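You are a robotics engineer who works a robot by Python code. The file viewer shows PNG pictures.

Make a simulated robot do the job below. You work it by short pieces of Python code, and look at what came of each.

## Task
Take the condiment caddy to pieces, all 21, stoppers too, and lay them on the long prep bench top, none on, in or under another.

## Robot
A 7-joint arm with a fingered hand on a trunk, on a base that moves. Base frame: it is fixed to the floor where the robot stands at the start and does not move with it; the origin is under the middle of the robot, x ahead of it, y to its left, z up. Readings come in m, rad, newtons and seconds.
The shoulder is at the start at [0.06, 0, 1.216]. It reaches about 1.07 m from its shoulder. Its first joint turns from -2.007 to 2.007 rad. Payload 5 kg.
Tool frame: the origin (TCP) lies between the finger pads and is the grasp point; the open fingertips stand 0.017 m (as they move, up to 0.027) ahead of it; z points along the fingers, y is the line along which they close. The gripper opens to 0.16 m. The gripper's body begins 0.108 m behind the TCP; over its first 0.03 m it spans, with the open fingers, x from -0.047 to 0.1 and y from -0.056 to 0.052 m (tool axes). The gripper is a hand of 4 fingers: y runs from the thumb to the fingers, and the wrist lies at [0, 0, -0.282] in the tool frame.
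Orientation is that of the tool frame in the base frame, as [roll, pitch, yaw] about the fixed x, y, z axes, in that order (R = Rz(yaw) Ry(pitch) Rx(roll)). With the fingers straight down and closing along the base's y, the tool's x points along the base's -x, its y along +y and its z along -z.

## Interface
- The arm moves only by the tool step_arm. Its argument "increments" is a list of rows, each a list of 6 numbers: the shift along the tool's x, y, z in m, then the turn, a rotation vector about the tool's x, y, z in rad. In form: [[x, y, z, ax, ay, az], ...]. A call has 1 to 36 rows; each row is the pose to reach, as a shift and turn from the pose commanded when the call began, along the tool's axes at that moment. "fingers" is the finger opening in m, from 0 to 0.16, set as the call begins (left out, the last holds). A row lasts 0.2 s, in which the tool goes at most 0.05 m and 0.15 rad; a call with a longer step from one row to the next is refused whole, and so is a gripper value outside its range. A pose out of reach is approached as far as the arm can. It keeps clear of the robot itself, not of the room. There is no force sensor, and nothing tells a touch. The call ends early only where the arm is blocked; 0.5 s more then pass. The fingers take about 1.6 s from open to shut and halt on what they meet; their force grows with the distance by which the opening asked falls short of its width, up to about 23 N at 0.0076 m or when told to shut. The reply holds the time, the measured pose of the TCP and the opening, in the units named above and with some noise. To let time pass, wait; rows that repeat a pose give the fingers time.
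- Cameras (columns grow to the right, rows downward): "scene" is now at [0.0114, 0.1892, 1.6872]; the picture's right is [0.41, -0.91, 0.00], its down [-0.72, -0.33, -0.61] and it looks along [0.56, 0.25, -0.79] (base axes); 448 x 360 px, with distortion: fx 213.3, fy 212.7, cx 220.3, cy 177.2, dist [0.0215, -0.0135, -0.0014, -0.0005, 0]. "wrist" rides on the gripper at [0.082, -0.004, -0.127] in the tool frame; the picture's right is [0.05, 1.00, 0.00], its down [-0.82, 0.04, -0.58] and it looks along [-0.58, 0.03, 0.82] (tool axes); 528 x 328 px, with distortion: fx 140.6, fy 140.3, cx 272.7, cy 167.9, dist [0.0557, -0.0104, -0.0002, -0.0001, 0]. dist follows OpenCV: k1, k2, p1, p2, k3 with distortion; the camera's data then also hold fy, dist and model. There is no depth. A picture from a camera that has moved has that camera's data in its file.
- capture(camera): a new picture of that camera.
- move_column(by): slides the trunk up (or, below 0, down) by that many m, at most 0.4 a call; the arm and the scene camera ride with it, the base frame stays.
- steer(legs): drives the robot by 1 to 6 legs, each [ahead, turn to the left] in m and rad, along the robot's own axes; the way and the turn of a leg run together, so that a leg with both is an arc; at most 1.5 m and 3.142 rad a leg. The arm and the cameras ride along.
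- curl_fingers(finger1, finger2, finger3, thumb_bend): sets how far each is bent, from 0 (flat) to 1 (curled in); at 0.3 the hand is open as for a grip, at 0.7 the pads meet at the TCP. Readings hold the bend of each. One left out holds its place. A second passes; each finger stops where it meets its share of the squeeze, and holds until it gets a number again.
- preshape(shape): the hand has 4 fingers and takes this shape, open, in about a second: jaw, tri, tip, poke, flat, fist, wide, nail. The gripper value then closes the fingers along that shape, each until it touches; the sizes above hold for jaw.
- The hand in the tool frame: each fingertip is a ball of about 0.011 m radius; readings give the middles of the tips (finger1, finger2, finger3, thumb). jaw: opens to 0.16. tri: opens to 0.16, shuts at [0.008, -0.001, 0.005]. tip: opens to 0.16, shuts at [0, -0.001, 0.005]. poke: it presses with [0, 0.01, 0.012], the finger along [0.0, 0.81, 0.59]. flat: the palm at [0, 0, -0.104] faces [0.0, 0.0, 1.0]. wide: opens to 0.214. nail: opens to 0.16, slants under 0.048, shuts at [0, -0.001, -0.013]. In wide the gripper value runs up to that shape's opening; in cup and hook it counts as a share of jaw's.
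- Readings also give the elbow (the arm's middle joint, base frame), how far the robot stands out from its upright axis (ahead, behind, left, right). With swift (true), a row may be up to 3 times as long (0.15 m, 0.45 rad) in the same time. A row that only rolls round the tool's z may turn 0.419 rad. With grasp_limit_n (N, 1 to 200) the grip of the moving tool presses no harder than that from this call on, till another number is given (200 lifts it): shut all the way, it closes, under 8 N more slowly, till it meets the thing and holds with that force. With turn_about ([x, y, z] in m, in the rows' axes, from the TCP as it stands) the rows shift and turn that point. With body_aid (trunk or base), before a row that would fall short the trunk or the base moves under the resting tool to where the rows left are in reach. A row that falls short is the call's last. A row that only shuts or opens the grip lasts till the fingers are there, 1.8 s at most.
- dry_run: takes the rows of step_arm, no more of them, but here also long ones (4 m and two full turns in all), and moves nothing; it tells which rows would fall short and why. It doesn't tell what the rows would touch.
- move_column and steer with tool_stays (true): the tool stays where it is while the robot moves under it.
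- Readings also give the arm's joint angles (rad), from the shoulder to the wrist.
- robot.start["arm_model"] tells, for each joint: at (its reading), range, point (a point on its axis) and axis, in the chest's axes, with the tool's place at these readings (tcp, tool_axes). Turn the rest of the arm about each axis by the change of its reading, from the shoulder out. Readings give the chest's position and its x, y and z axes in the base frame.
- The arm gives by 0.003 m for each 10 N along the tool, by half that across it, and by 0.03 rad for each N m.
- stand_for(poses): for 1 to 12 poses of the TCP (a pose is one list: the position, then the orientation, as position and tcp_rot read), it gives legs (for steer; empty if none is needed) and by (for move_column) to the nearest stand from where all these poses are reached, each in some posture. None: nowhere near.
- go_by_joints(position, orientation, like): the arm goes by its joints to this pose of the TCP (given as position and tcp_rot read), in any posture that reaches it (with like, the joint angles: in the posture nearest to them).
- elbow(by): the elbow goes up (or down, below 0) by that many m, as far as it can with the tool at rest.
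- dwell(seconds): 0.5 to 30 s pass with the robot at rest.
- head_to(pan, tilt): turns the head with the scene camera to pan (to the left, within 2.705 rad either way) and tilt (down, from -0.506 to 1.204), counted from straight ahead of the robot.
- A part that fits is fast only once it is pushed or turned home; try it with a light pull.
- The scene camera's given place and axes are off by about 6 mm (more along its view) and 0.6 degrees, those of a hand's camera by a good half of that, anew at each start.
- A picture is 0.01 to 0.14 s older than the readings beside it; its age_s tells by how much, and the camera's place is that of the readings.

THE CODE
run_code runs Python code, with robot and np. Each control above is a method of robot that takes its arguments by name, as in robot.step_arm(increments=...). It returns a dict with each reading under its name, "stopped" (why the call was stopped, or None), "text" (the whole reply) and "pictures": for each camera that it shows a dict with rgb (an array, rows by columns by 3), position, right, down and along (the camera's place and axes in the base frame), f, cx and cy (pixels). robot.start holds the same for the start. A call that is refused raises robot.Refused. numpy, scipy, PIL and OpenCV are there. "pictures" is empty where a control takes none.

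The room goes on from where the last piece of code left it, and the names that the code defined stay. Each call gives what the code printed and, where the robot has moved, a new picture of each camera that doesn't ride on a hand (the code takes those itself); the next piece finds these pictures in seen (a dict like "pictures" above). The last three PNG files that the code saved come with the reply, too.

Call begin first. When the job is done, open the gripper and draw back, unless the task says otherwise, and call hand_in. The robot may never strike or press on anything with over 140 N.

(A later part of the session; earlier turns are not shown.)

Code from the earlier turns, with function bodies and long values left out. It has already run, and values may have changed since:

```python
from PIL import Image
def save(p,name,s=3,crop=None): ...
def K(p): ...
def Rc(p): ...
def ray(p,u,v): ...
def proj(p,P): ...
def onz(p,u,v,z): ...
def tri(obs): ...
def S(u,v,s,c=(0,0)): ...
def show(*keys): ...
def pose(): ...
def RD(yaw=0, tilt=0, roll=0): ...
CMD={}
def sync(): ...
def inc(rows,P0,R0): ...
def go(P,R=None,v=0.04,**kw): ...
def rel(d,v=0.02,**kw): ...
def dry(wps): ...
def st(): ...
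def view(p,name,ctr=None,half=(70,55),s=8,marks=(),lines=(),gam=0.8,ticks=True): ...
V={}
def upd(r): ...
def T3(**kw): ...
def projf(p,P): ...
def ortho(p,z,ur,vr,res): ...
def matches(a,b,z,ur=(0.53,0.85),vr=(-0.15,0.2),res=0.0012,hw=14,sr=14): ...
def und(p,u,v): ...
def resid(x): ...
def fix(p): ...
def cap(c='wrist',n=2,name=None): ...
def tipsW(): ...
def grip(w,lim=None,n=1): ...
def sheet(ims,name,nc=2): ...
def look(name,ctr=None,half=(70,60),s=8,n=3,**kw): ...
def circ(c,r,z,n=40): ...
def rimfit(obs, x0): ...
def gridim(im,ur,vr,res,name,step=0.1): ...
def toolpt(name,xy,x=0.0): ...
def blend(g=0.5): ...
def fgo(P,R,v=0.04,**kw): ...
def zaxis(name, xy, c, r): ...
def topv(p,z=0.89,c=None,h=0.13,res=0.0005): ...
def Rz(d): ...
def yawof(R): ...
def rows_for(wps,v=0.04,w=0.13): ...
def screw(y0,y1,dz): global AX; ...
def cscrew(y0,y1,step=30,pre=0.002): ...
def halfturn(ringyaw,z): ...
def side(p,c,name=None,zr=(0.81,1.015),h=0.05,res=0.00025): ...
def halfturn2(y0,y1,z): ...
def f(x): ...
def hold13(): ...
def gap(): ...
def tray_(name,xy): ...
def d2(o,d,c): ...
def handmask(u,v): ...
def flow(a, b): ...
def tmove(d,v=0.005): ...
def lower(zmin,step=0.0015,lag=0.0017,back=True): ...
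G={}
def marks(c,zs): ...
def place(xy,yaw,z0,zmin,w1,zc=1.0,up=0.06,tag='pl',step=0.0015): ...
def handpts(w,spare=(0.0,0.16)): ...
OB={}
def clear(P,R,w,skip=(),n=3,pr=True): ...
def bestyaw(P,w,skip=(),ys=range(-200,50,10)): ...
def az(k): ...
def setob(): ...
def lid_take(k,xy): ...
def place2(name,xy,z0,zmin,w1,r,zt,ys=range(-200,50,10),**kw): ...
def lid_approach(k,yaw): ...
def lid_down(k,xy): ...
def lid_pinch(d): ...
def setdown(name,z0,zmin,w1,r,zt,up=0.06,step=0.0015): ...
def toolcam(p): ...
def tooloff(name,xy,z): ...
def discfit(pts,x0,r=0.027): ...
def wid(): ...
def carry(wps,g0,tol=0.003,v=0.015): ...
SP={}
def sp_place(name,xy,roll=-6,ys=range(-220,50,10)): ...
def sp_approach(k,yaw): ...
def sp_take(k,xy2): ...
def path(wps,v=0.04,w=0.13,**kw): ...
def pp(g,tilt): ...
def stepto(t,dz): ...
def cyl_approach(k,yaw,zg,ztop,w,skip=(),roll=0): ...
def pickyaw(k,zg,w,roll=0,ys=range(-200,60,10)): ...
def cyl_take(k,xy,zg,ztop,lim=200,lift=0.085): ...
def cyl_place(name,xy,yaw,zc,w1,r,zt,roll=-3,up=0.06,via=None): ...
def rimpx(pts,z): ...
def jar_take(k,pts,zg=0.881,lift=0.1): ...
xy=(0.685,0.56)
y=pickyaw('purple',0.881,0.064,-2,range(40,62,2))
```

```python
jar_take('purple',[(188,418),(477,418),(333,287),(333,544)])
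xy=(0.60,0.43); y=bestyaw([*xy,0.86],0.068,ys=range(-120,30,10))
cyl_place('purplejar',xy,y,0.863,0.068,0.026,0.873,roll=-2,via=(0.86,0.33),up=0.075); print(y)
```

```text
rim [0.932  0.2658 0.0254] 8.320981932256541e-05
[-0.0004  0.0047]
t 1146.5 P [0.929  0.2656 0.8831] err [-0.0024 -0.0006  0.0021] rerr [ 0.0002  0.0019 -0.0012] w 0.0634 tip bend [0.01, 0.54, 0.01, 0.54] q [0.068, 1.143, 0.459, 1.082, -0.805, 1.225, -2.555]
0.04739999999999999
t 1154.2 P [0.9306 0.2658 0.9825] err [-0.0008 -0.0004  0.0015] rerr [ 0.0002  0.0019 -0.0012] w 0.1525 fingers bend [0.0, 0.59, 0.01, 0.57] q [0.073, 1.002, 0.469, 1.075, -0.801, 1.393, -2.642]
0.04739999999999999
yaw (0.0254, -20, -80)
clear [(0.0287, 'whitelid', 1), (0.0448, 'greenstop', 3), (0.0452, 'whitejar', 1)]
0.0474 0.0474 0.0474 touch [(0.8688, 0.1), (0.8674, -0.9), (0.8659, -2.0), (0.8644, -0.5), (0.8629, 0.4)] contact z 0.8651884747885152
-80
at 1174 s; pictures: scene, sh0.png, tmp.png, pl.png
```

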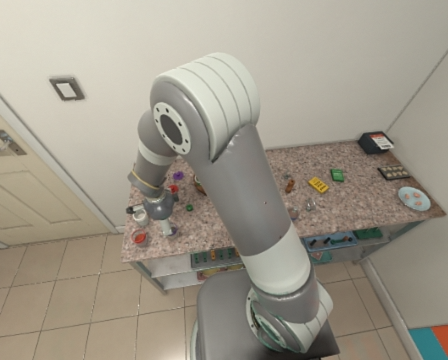

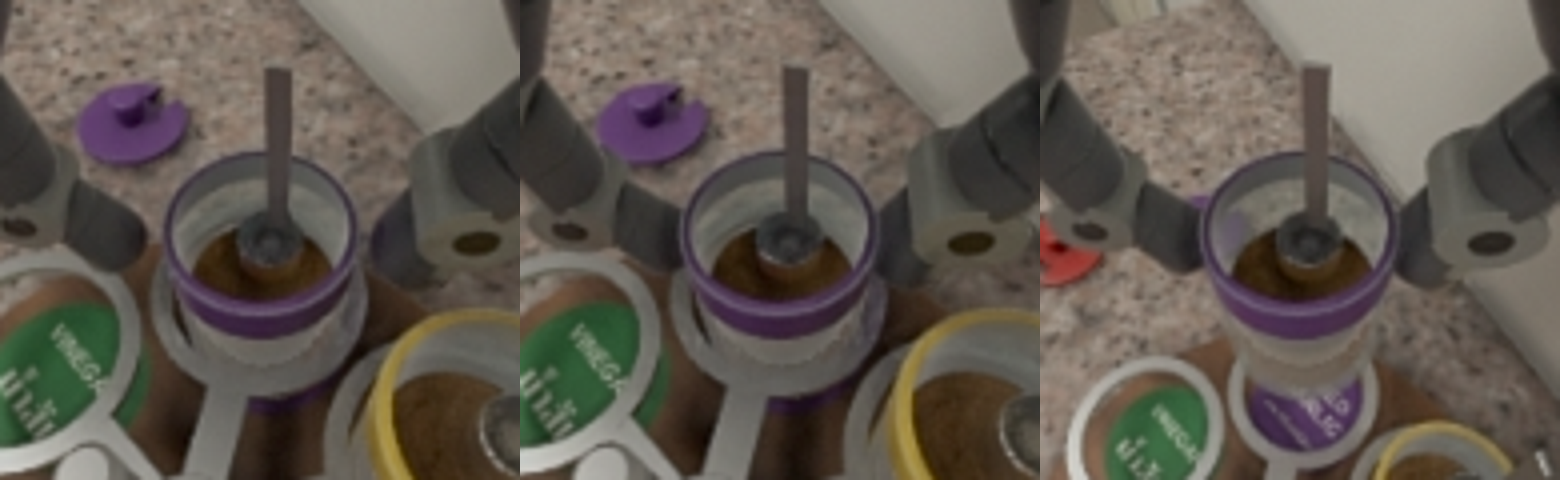

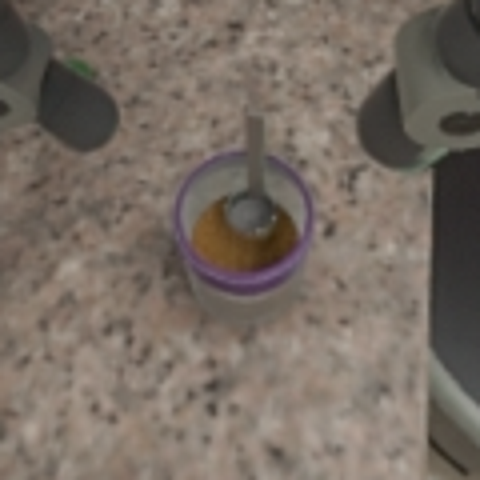

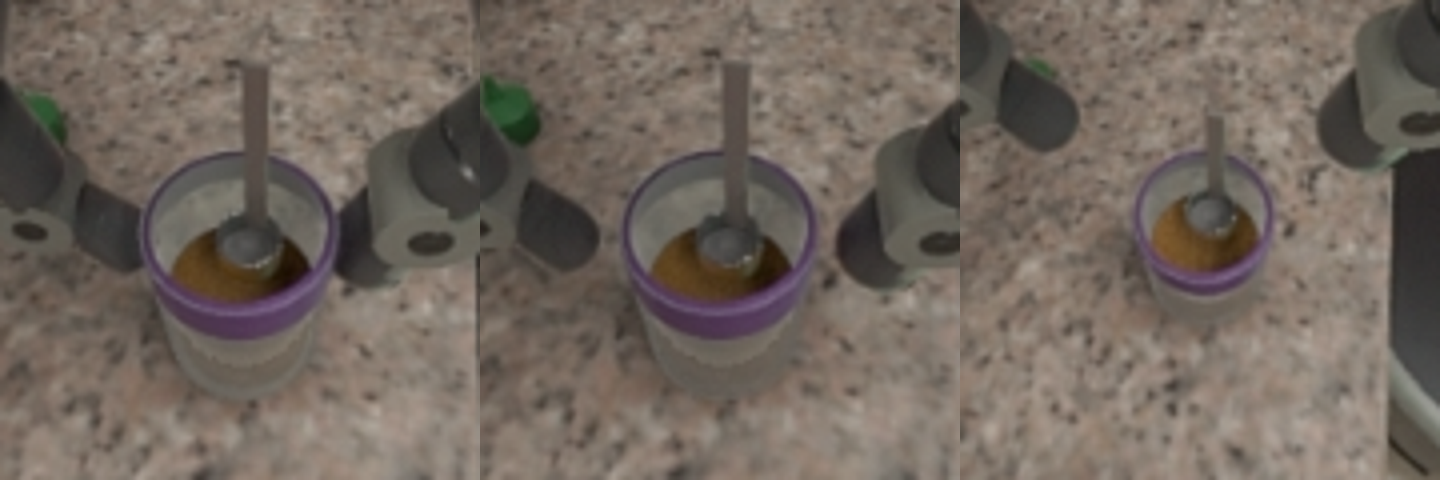

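```python
print(OB)
print(G, SP)
print(pose())
```

```text
{'ring': ((0.64, -0.2), 0.03, 0.878), 'sleeve': ((0.75, -0.14), 0.013, 0.886), 'redlid': ((0.84, 0.43), 0.027, 0.828), 'pack1': ((0.76, -0.297), 0.052, 0.825), 'pack2': ((0.81, -0.42), 0.05, 0.83), 'tray': (array([0.884 , 0.2097]), 0.11, 0.82), 'rack': (array([0.884 , 0.2097]), 0.104, 0.853), 'rod': (array([0.884 , 0.2097]), 0.004, 0.942), 'yellow': (array([0.9528, 0.1946]), 0.026, 0.889), 'yellowsp': (array([0.9712, 0.1885]), 0.004, 0.925), 'whitelid': (array([0.7429, 0.4656]), 0.027, 0.828), 'purplelid': (array([0.9248, 0.4007]), 0.027, 0.828), 'yellowlid': (array([ 0.9042, -0.0599]), 0.027, 0.828), 'sp_white': (array([ 0.835, -0.15 ]), 0.02, 0.872), 'sp_red': (array([ 0.825, -0.065]), 0.02, 0.872), 'greenstop': (array([0.7208, 0.3547]), 0.014, 0.84), 'bluestop': (array([ 0.704 , -0.0241]), 0.014, 0.84), 'greenbottle': (array([0.8338, 0.5446]), 0.026, 0.907), 'bluebottle': (array([ 0.6013, -0.0954]), 0.026, 0.907), 'redjar': (array([0.5896, 0.5545]), 0.026, 0.873), 'whitejar': (array([0.6838, 0.5601]), 0.026, 0.873), 'purplejar': (array([0.6002, 0.4307]), 0.026, 0.873)}
{'red': array([0.8132, 0.2259, 0.8845]), 'yellow': array([0.9528, 0.1946, 0.886 ]), 'white': array([0.8336, 0.1571, 0.8847]), 'purple': array([0.9321, 0.2618, 0.885 ]), 'green': array([0.8618, 0.2759, 0.9194]), 'blue': array([0.9076, 0.1443, 0.9183]), 'rod': array([0.884 , 0.2097, 0.9378])} {'red': array([0.7938, 0.2298, 0.925 ]), 'white': array([0.8197, 0.1432, 0.9241]), 'yellow': array([0.9712, 0.1885, 0.9246]), 'purple': array([0.9424, 0.2737, 0.9253])}
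(array([0.5989, 0.4318, 0.9378]), array([[-0.1753,  0.9839,  0.0347],
       [ 0.9845,  0.1751,  0.0082],
       [ 0.002 ,  0.0356, -0.9994]]))
at 1174 s; pictures: none, as the robot has not moved
```

```python
a=look('p1',(270,150),(60,60),6)
fgo([0.60,0.43,1.0],CMD['R'],0.02)
R=RD(-90,0,-6)
print(dry([([0.60,0.41,1.0],R),([0.60,0.41,0.9],R)]))
sheet([a],'sh')
```

```text
every row is in reach
fingertips at the last pose, as now bent (base frame): [[0.495, 0.686, 0.928], [0.434, 0.628, 0.899], [0.518, 0.63, 0.928], [0.352, 0.593, 0.891]]
at 1175 s; pictures: scene, p1.png, sh.png
```

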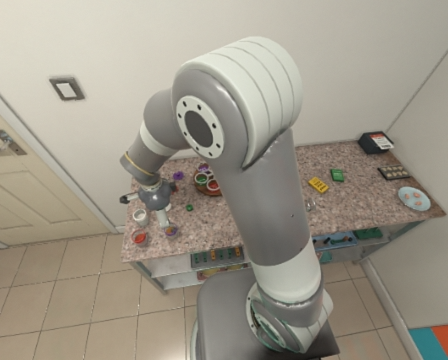

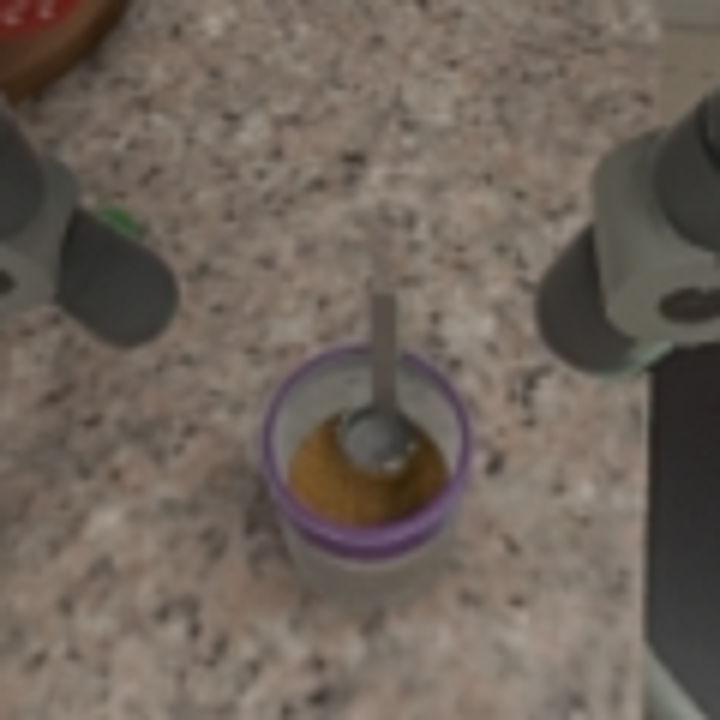

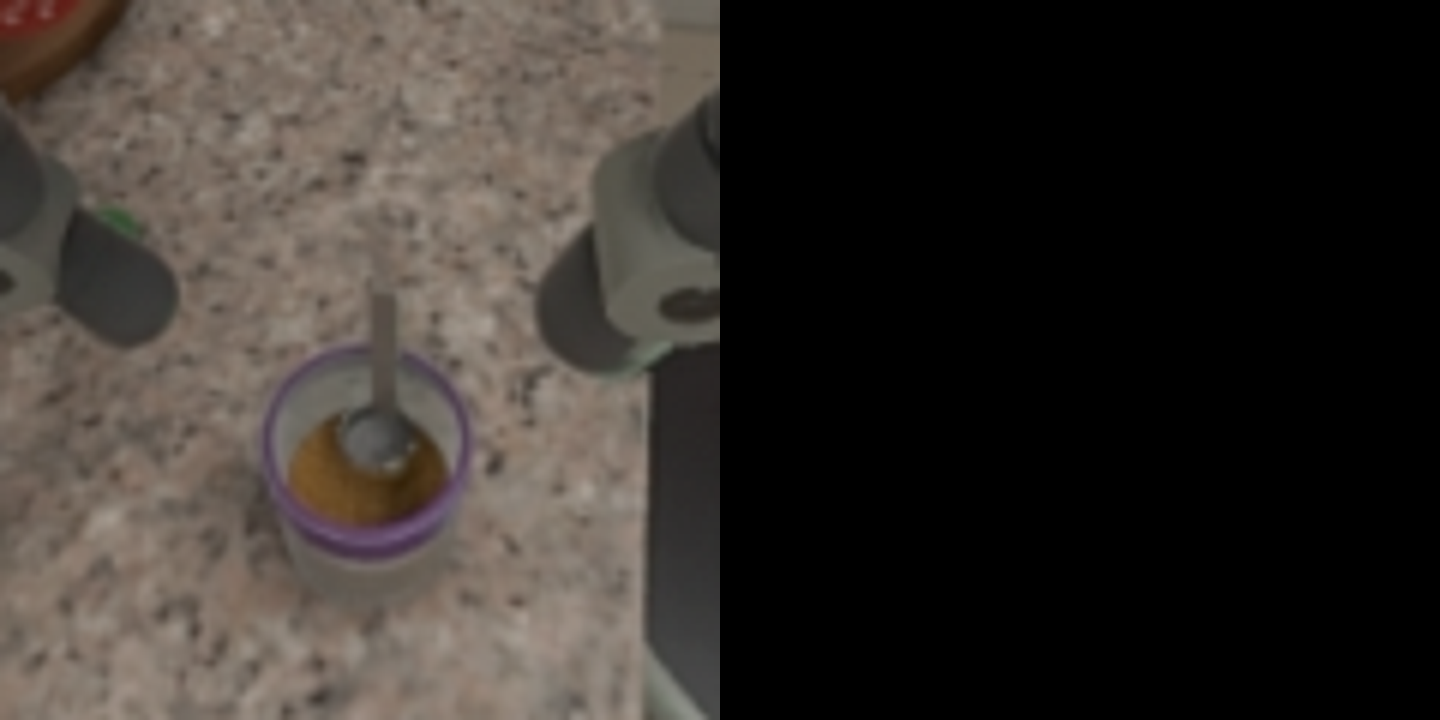

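```python
print(tooloff.__name__, onz('p1',(383,293),0.908) if False else '')
R=RD(-5,0,-6)
print(clear([0.599,0.412,0.903],R,0.02,skip=('purplejar',)))
fgo([0.599,0.412,1.0],R,fingers=0.02); fgo([0.599,0.412,0.935],R,0.02); st()
a=look('g1',(270,165),(35,45),8,marks=[[*CMD['P'][:2],0.9085]])
```

```text
tooloff 
clear [(0.0313, 'redjar', 1), (0.0448, 'whitejar', 3), (0.1125, 'whitelid', 3)]
0.0313
t 1179.1 P [0.6003 0.4107 0.9351] err [ 0.0007 -0.0006  0.    ] rerr [0.0008 0.0012 0.0016] w 0.0202 tip bend [0.02, 0.65, 0.01, 0.65] q [-0.271, 0.482, 0.354, 2.189, -0.319, 0.508, -0.852]
at 1180 s; pictures: scene, g1.png
```

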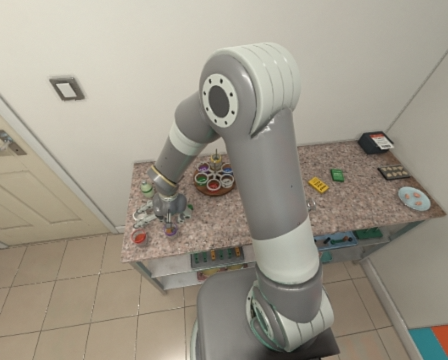

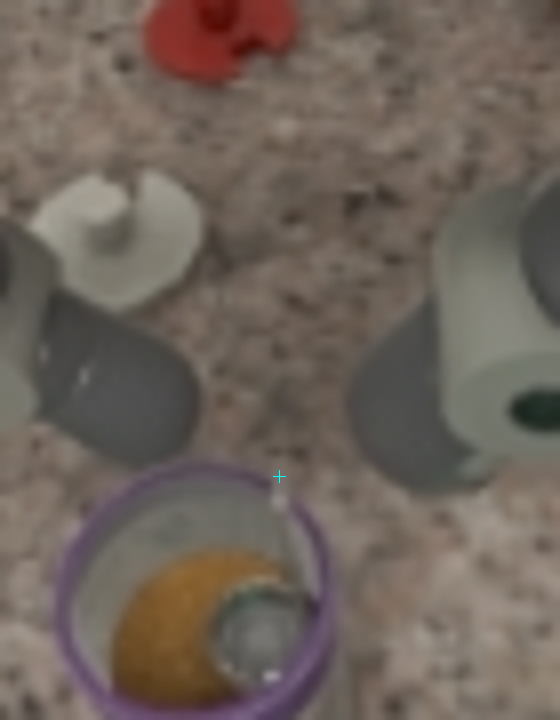

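```python
print(T3(p1=(383,295),g1=(279,496)))
print(tooloff('g1',(279,496),0.9085))
o,X=tooloff('g1',(279,496),0.9085)
fgo([X[0],X[1],0.918],CMD['R'],0.01)
a=look('g1b',(270,165),(35,45),8,marks=[[*CMD['P'][:2],0.9085]])
fgo([X[0],X[1],0.905],CMD['R'],0.01); st()
b=look('g2',(270,165),(35,45),8,marks=[[*CMD['P'][:2],0.9085]]); sheet([a,b],'sh')
```

```text
(array([0.5985, 0.4118, 0.9045]), array([0., 0.]))
(array([ 0.0022, -0.0016,  0.0265]), array([0.5976, 0.4128, 0.9085]))
t 1181.5 P [0.6007 0.4115 0.9049] err [ 0.0015 -0.0006 -0.    ] rerr [ 0.0004 -0.0004  0.0007] w 0.0202 tip bend [0.02, 0.65, 0.01, 0.65] q [-0.307, 0.548, 0.316, 2.185, -0.335, 0.431, -0.801]
at 1182 s; pictures: scene, g1b.png, g2.png, sh.png
```

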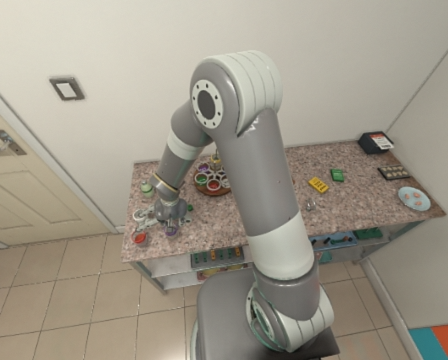

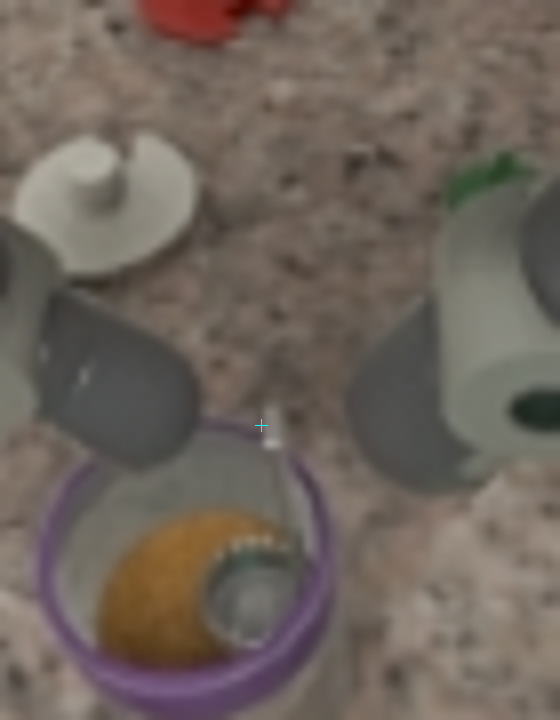

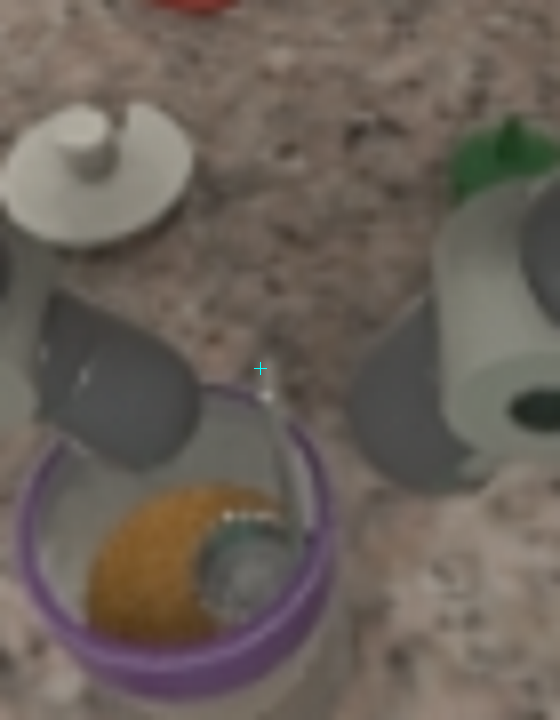

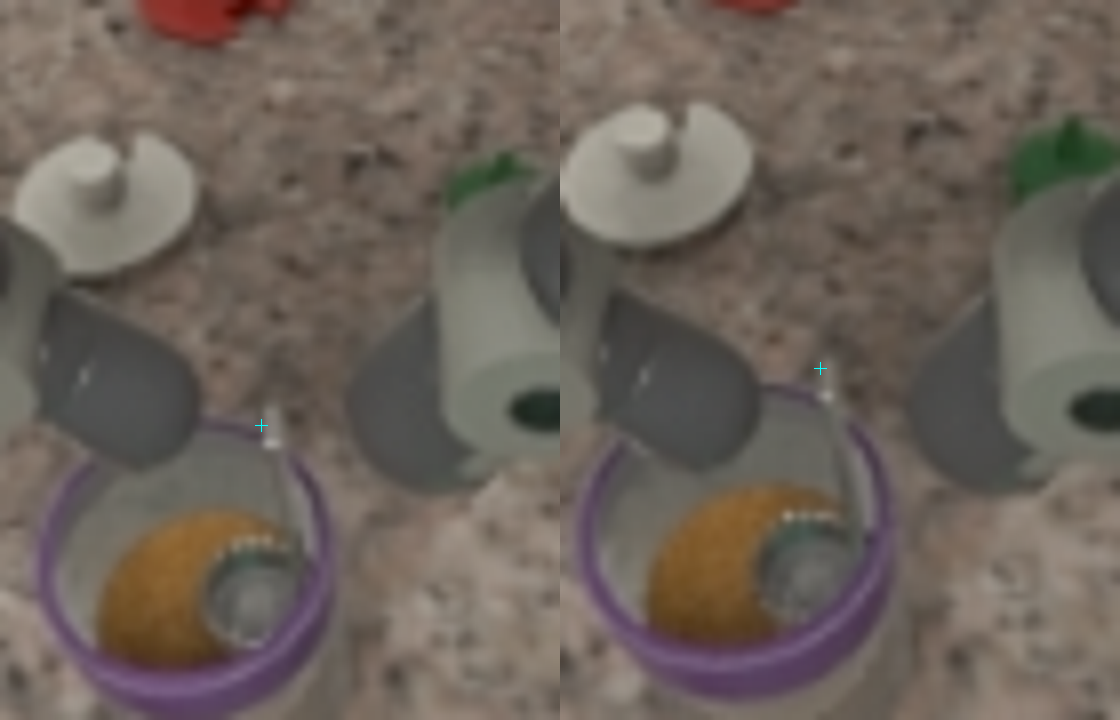

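```python
def sp_take2(xy2,ztop,toward=(0,0)):
    o1,X=tooloff('g2',xy2,ztop); print(o1)
    rel([*(X[:2]-CMD['P'][:2]),0],0.005); tmove([0.0005,0.0005,0]); grip(0.0,10); st()
    a=look('tmp',(270,155),(35,45),6,n=2)
    rel([0,0,0.006],0.003); rel([*toward,0.006],0.003)
    b=look('tmp',(270,155),(35,45),6,n=2)
    rel([0,0,0.05],0.008)
    c=look('g3',(270,155),(35,45),6,n=2); sheet([a,b,c],'sh',3)
sp_take2((267,378),0.9085,(0,0.002))
```

```text
[ 0.0009  0.0003 -0.0035]
t 1184.6 P [0.5959 0.4124 0.9049] err [-0.0019 -0.0003 -0.0001] rerr [ 0.0004 -0.0004  0.0007] w 0.0001 tip bend [0.11, 0.71, 0.12, 0.7] q [-0.314, 0.546, 0.314, 2.192, -0.333, 0.426, -0.794]
at 1190 s; pictures: scene, tmp.png, g3.png, sh.png
```

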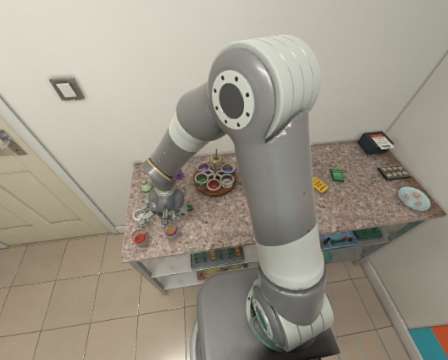

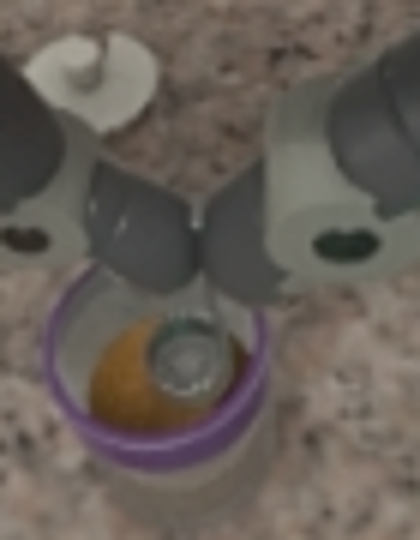

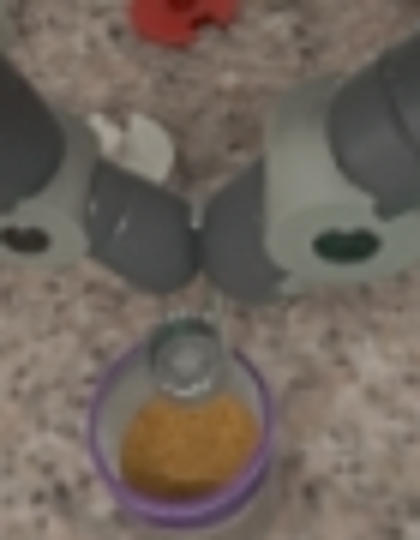

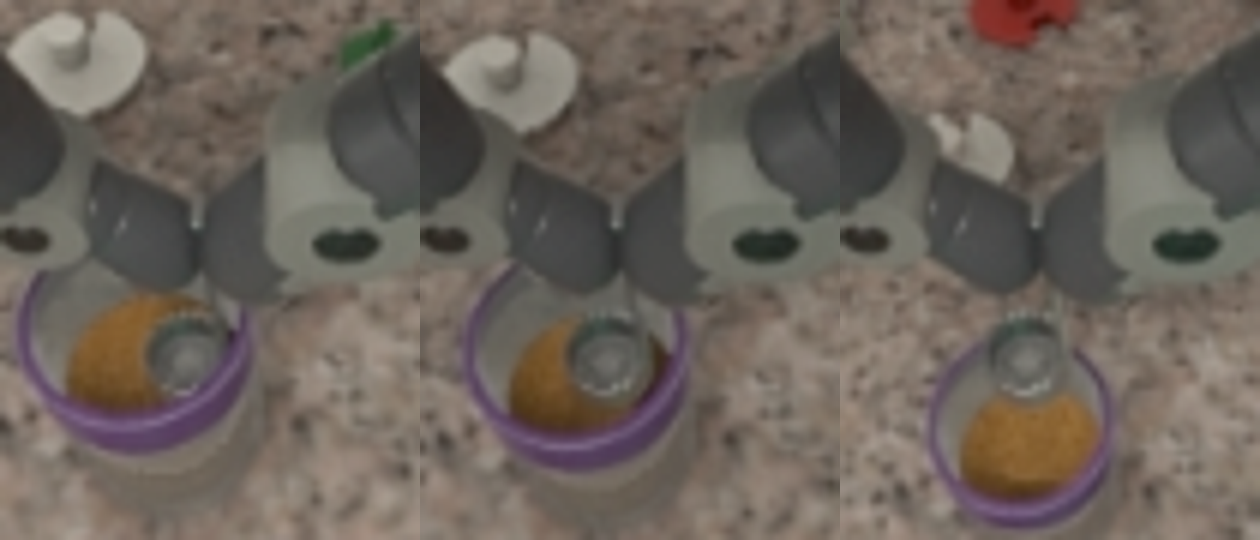

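```python
res=[]
OB2=dict(OB); OB2['rackplan']=((0.645,0.20),0.125,0.85)
for u in np.arange(0.56,0.96,0.01):
    for v in np.arange(-0.25,0.60,0.01):
        if np.hypot(u-0.24,v-0.143)>0.735: continue
        d=min(np.hypot(u-c[0],v-c[1])-r for c,r,z in OB2.values())
        res.append((round(d,3),round(u,2),round(v,2)))
res.sort(reverse=True); pk=[]
for d,u,v in res:
    if all(np.hypot(u-a,v-b)>0.06 for _,a,b in pk): pk.append((d,u,v))
    if len(pk)>12: break
for d,u,v in pk: print(d,u,v,end=' '); bestyaw([u,v,0.862],0.025,ys=range(-220,50,10))
```

```text
0.084 0.79 0.04 yaw (0.03, -40, -100)
0.083 0.56 0.01 yaw (0.03, 0, -60)
0.074 0.95 0.03 yaw (-0.002, -40, -20)
0.073 0.85 0.03 yaw (0.03, -20, -80)
0.071 0.62 0.0 yaw (0.03, 0, -60)
0.067 0.87 -0.23 yaw (0.03, 0, -60)
0.064 0.56 -0.25 yaw (0.03, -60, -120)
0.059 0.69 -0.1 yaw (0.0241, -50, -10)
0.056 0.76 0.59 yaw (0.03, -50, -10)
0.055 0.91 -0.15 yaw (0.03, -90, -150)
0.055 0.79 0.36 yaw (0.03, -160, -220)
0.055 0.73 0.04 yaw (0.03, -30, -90)
0.055 0.68 0.41 yaw (0.03, -130, -190)
at 1190 s; pictures: none, as the robot has not moved
```

```python
print(clear([0.762,0.575,0.86],RD(-5,0,-6),0.025), dry([([0.762,0.575,1.0],RD(-5,0,-6)),([0.762,0.575,0.852],RD(-5,0,-6))]))
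sp_place('sp_purple',(0.762,0.572),ys=[-10,-5,0])
```

```text
clear [(0.0352, 'greenbottle', 4), (0.038, 'whitejar', 4), (0.0509, 'whitelid', 4)]
0.0352 every row is in reach
fingertips at the last pose, as now bent (base frame): [[0.419, 0.907, 0.856], [0.473, 0.835, 0.846], [0.476, 0.926, 0.857], [0.48, 0.816, 0.846]]
yaw (0.03, -50, -10)
clear [(0.0357, 'whitejar', 4), (0.0381, 'greenbottle', 4), (0.0484, 'whitelid', 4)]
touch [(0.8724, 0.0), (0.8709, -0.7), (0.8694, 0.0), (0.8679, -0.1), (0.8664, 1.0)] contact z 0.868055733285071
at 1206 s; pictures: scene, tmp.png, pl.png
```

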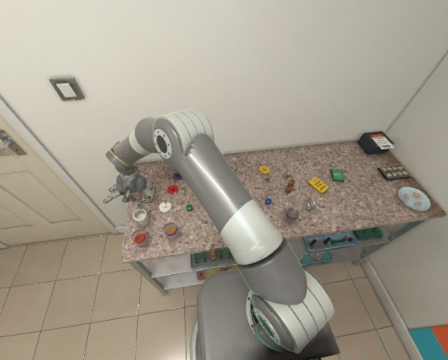

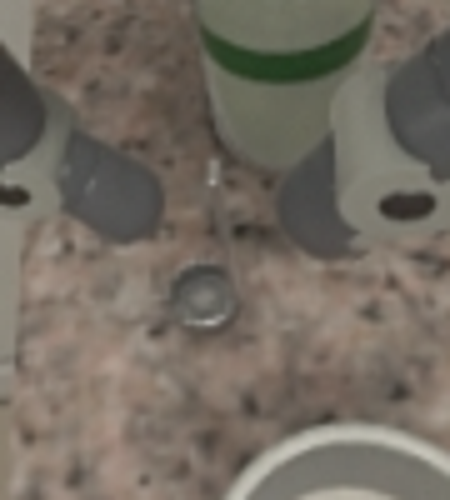

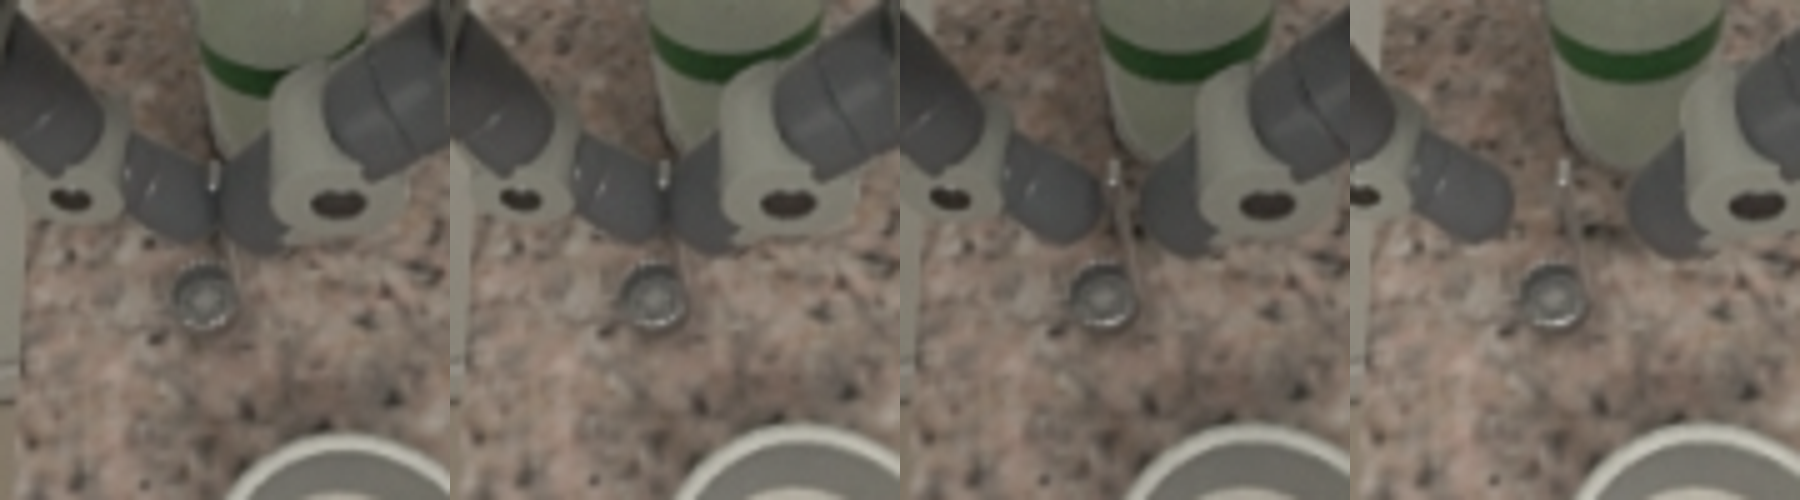

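```python
rel([0,0,0.03],0.008); rel([0,0,0.12],0.03); blend()
a=look('tmp',(270,130),(70,70),5,n=1)
for y in range(-60,31,5):
    print(y, round(clear([*G['yellow'][:2],0.881],RD(y,0,-2),0.068,skip=('yellow','yellowsp'),pr=False),4), round(clear([*G['yellow'][:2],0.881],RD(y,0,-2),0.068,skip=('yellow',),pr=False),4),end=' | ')
fgo([0.86,0.20,1.02],RD(-15,0,-2),0.035,fingers=0.068)
b=look('y0',(270,140),(90,90),4); sheet([a,b],'sh')
```

```text
-60 -0.0425 -0.0425 | -55 -0.0389 -0.0389 | -50 -0.0344 -0.0344 | -45 -0.029 -0.029 | -40 -0.0227 -0.0227 | -35 -0.0157 -0.0157 | -30 -0.008 -0.008 | -25 0.0004 0.0004 | -20 0.0095 0.0095 | -15 0.0104 0.0104 | -10 0.0104 0.0104 | -5 0.0104 0.0104 | 0 0.0104 0.0104 | 5 0.0104 0.0104 | 10 0.0104 0.0104 | 15 0.0104 0.0104 | 20 0.0104 0.0104 | 25 0.0104 0.0104 | 30 0.0107 0.0107 |
at 1212 s; pictures: scene, tmp.png, y0.png, sh.png
```

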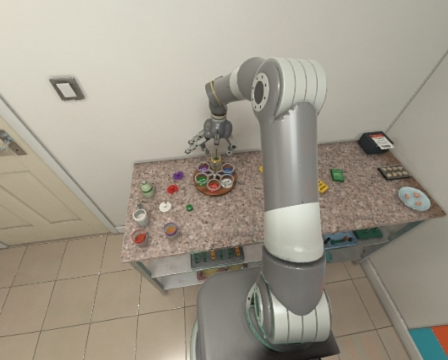

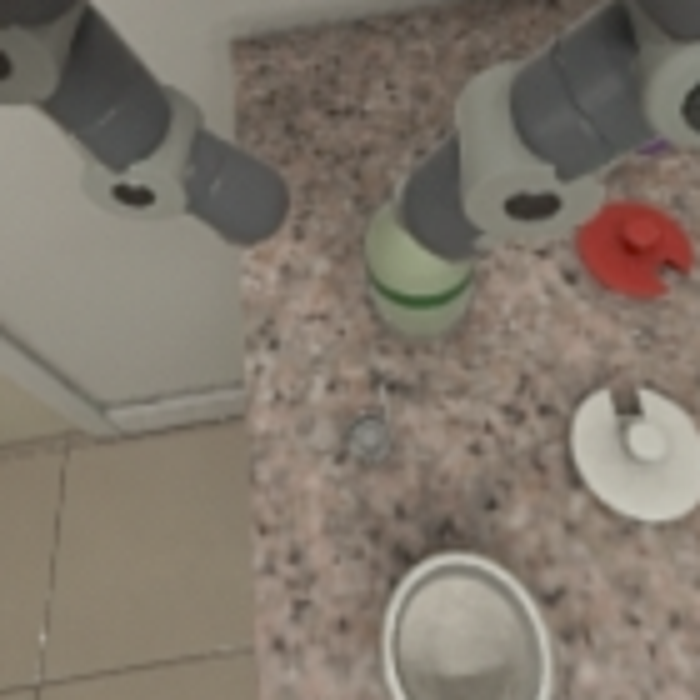

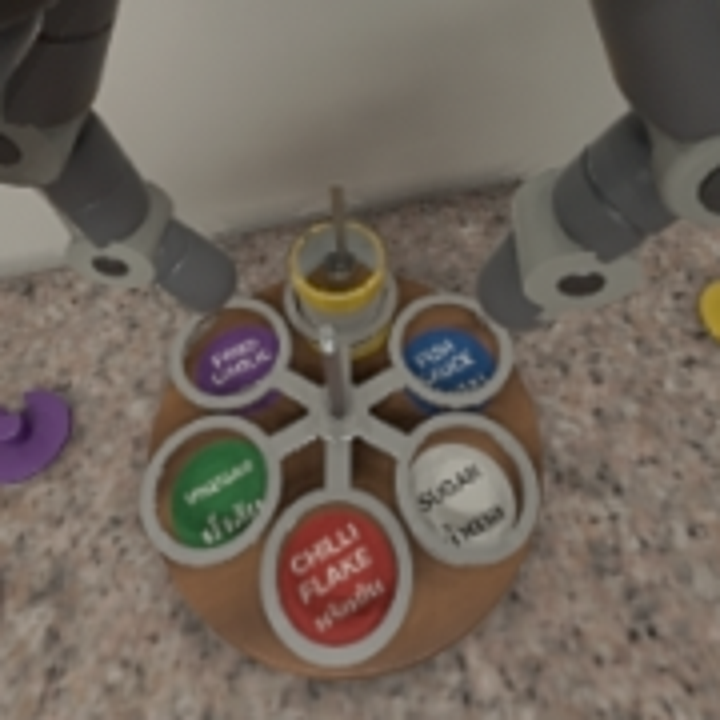

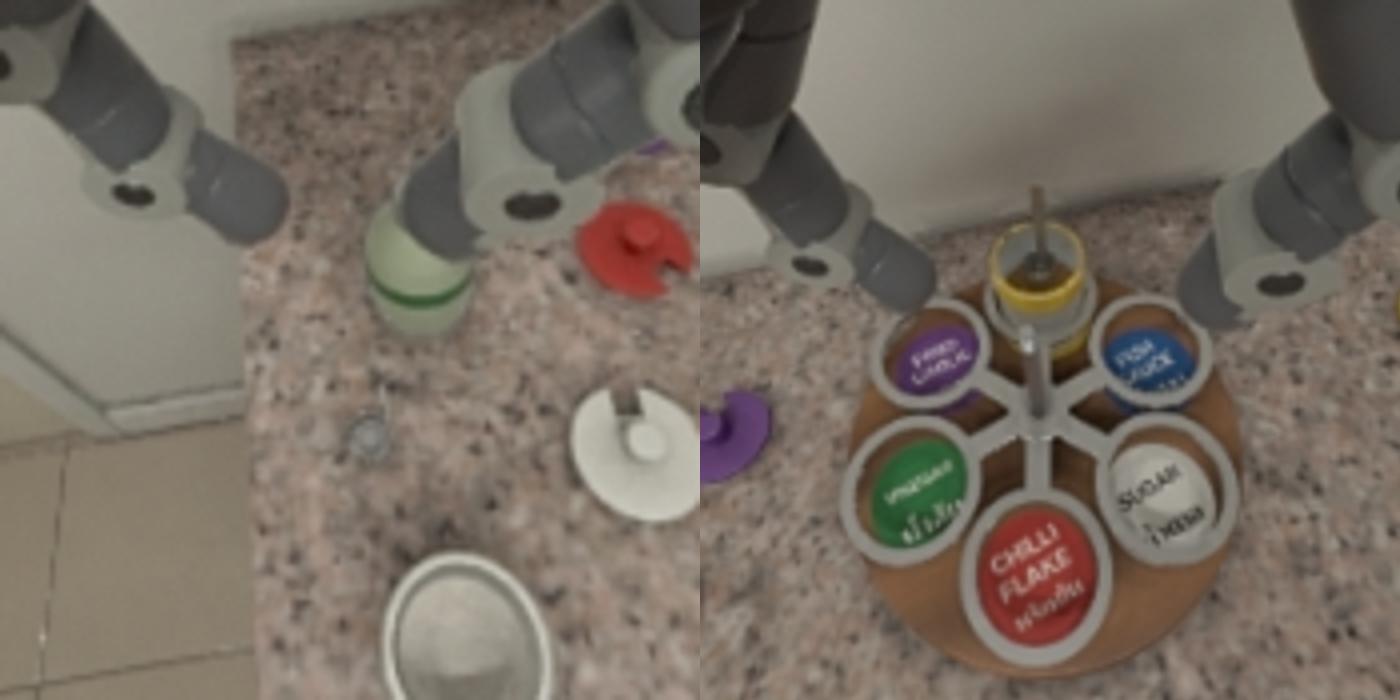

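```python
R=RD(-12,0,-2)
print(dry([([*G['yellow'][:2],1.0],R),([*G['yellow'][:2],0.881],R)]))
fgo([0.88,0.197,1.0],R); fgo([*G['yellow'][:2],0.985],R,0.02); fgo([*G['yellow'][:2],0.914],R,0.02); st()
_=look('g2',(270,160),(50,50),7,marks=[[*CMD['P'][:2],0.886]])
```

```text
every row is in reach
fingertips at the last pose, as now bent (base frame): [[0.75, 0.664, 0.9], [0.795, 0.592, 0.876], [0.809, 0.675, 0.898], [0.812, 0.504, 0.875]]
t 1215.4 P [0.9549 0.1935 0.9118] err [ 0.0011 -0.0005 -0.0011] rerr [ 0.0009 -0.0015  0.0027] w 0.0671 tip bend [0.02, 0.53, 0.02, 0.53] q [0.063, 1.072, 0.23, 1.061, -0.529, 1.196, -1.529]
at 1216 s; pictures: scene, g2.png
```

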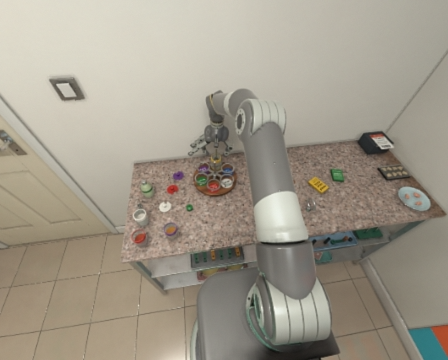

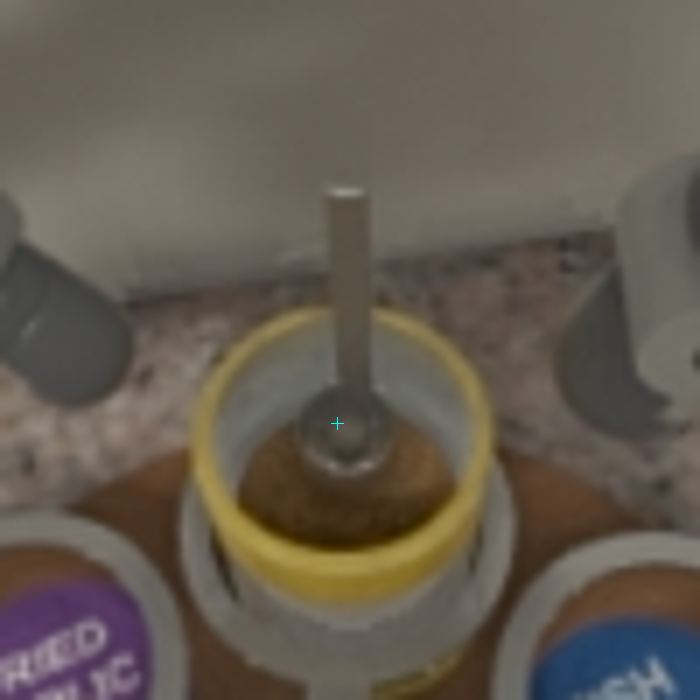

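```python
jar_take('yellow',[(203,440),(484,440),(345,313),(345,560)])
```

```text
rim [0.9534 0.1947 0.0239] 0.0002442153339777542
[-0.0004  0.0006]
t 1218.3 P [0.9539 0.1956 0.8806] err [ 0.0003  0.0001 -0.0004] rerr [-0.0001 -0.0015  0.0017] w 0.0671 tip bend [0.02, 0.53, 0.02, 0.53] q [0.059, 1.119, 0.229, 1.058, -0.522, 1.145, -1.506]
0.0468
t 1226.2 P [0.9555 0.195  0.9811] err [ 0.0019 -0.0004  0.0001] rerr [-0.0001 -0.0025  0.0017] w 0.1459 fingers bend [0.03, 0.59, 0.13, 0.58] q [0.059, 0.979, 0.23, 1.051, -0.545, 1.318, -1.578]
0.0468
at 1227 s; pictures: scene, tmp.png, sh0.png
```

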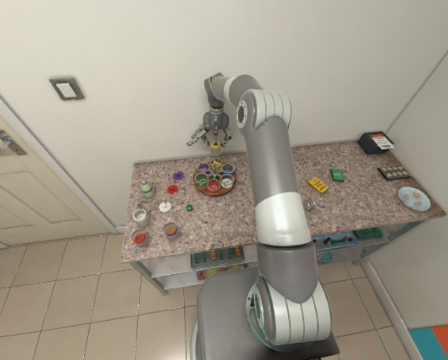

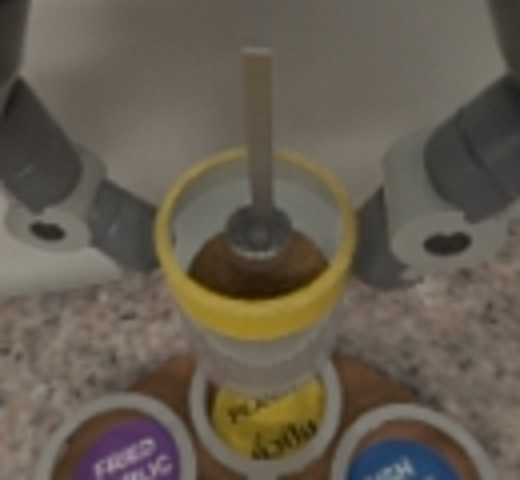

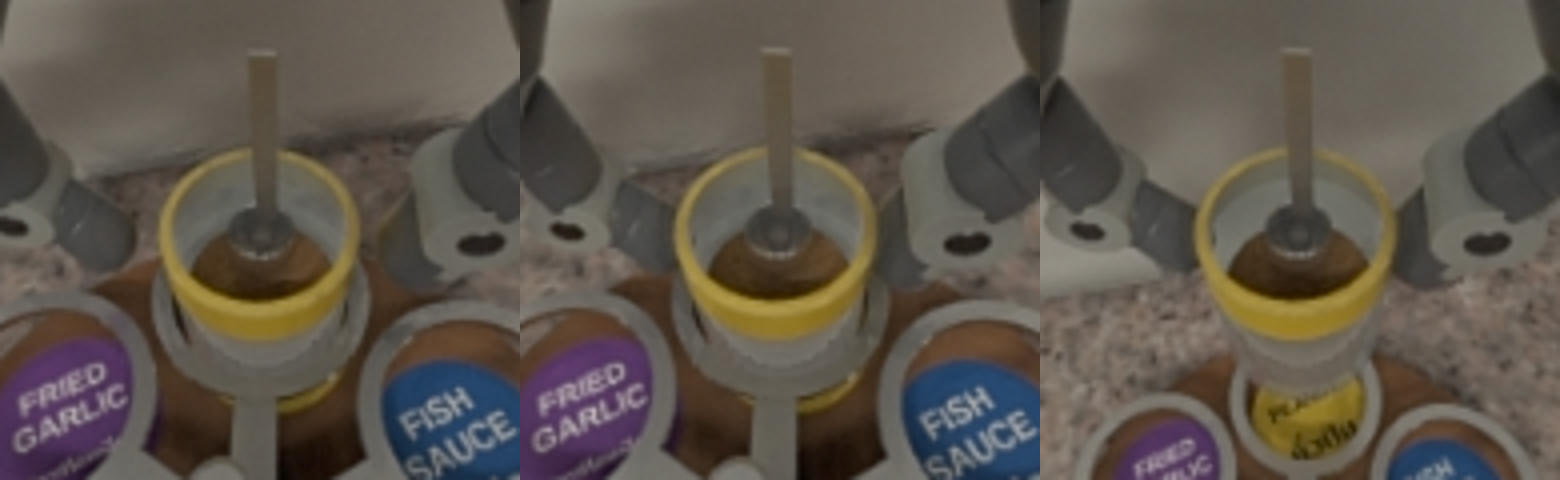

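```python
xy=(0.595,0.012)
best=[]
for y in range(-110,41,10):
    c1=clear([*xy,0.86],RD(y,0,-2),0.068,pr=False)
    h=np.array(xy)+0.02*np.array([np.cos(np.radians(y-4)),np.sin(np.radians(y-4))])
    c2=[clear([*h,0.903],RD(yy,0,-6),0.02,pr=False) for yy in (y-4-90,y-4+90)]
    print(y,c1,c2)
cyl_place('yellowjar',xy,-80,0.863,0.068,0.026,0.873,roll=-2,via=(0.92,0.08),up=0.075)
```

```text
-110 0.0163 [0.0012, 0.0234]
-100 0.0128 [-0.0038, 0.0167]
-90 0.0127 [-0.0038, 0.0128]
-80 0.0151 [-0.0022, 0.0121]
-70 0.0272 [-0.0038, 0.0145]
-60 0.0434 [-0.0032, 0.0199]
-50 0.0425 [0.009, 0.0278]
-40 0.0306 [0.0252, 0.0371]
-30 0.0189 [0.0419, 0.0468]
-20 0.0083 [0.058, 0.0561]
-10 -0.0001 [0.0639, 0.0649]
0 -0.0046 [0.0632, 0.0708]
10 -0.0037 [0.0644, 0.0689]
20 0.0023 [0.0657, 0.0569]
30 0.0116 [0.0623, 0.0438]
40 0.0226 [0.0582, 0.0297]
clear [(0.0151, 'bluestop', 3), (0.0708, 'bluebottle', 3), (0.0917, 'sp_red', 3)]
0.0468 0.0468 0.0468 touch [(0.8684, -0.8), (0.867, -1.2), (0.8655, -0.9), (0.864, 0.0), (0.8625, 0.7)] contact z 0.8644276685793298
at 1246 s; pictures: scene, tmp.png, pl.png
```

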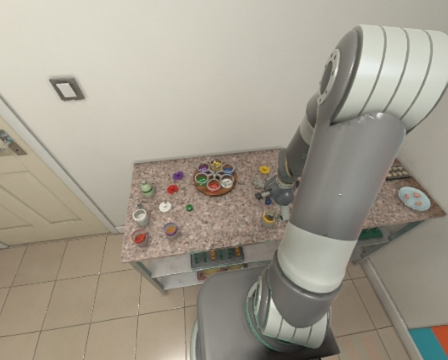

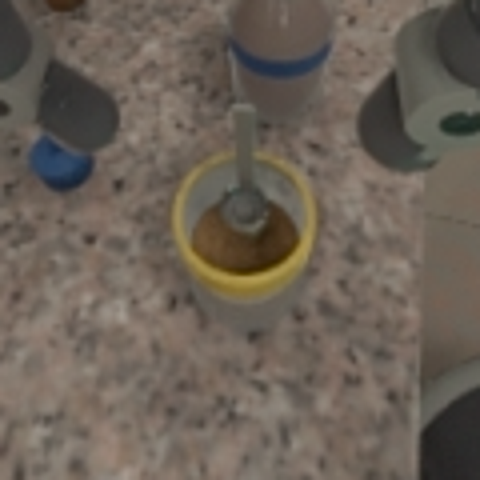

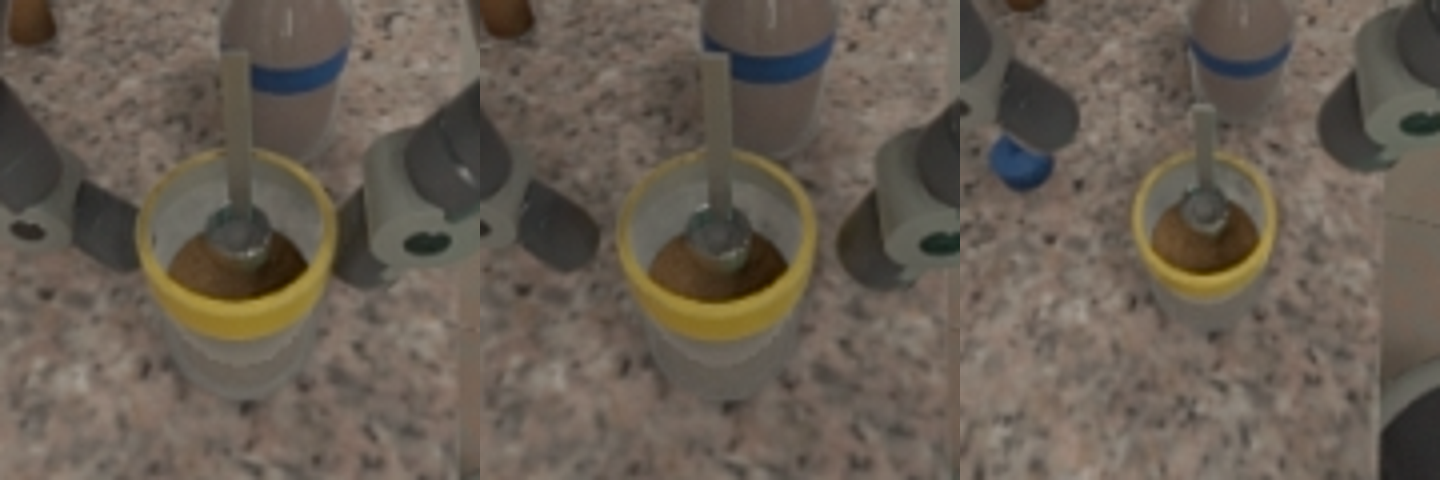

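```python
o,X=tooloff('tmp',(244,106),0.9085); print(X)
fgo([*CMD['P'][:2],0.98],CMD['R'],0.02)
R=RD(8,0,-6)
print(clear([*X[:2],0.903],R,0.02,skip=('yellowjar',)), dry([([*X[:2],0.98],R),([*X[:2],0.90],R)]))
fgo([*X[:2],0.98],R,fingers=0.02); fgo([*X[:2],0.925],R,0.02); st()
a=look('g1',(270,165),(35,45),8,marks=[[*CMD['P'][:2],0.9085]])
```

```text
[ 0.5976 -0.0096  0.9085]
clear [(0.011, 'bluebottle', 4), (0.0939, 'bluestop', 4), (0.1089, 'ring', 4)]
0.011 every row is in reach
fingertips at the last pose, as now bent (base frame): [[0.466, 0.312, 0.927], [0.532, 0.261, 0.898], [0.518, 0.343, 0.926], [0.578, 0.184, 0.891]]
t 1251.7 P [ 0.5972 -0.0097  0.923 ] err [-0.0002 -0.     -0.001 ] rerr [ 0.0001  0.0022 -0.0011] w 0.0192 tip bend [0.02, 0.65, 0.02, 0.65] q [0.733, 0.463, 0.284, 2.262, -0.23, 0.576, -2.25]
at 1252 s; pictures: scene, g1.png
```

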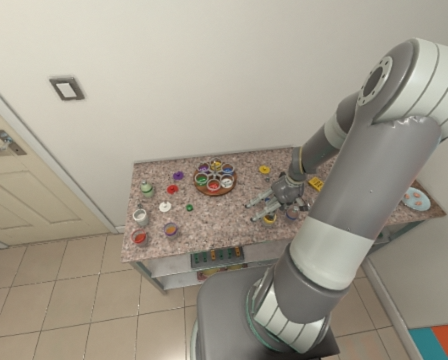

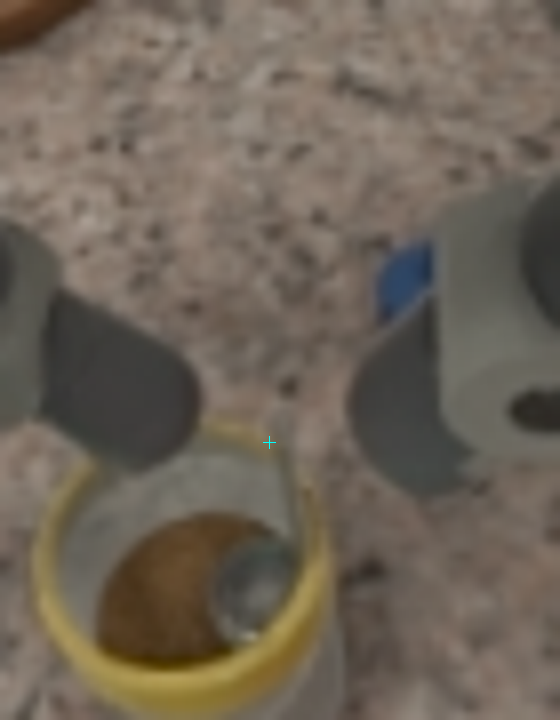

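```python
o,X=tooloff('g1',(280,425),0.9085); print(o,X)
fgo([X[0],X[1],0.918],CMD['R'],0.01); fgo([X[0],X[1],0.905],CMD['R'],0.01); st()
b=look('g2',(270,165),(35,45),8,marks=[[*CMD['P'][:2],0.9085]])
c=view(V['g2'](0,0)[0],'wide',(264,164),(200,150),2)
```

```text
[-0.0035 -0.0014  0.0154] [ 0.6008 -0.009   0.9085]
t 1253.7 P [ 0.6017 -0.0102  0.9059] err [ 0.0004 -0.0006  0.0004] rerr [ 0.      0.0001 -0.0007] w 0.0192 tip bend [0.02, 0.65, 0.02, 0.65] q [0.693, 0.508, 0.248, 2.246, -0.213, 0.534, -2.246]
at 1254 s; pictures: scene, g2.png, wide.png
```

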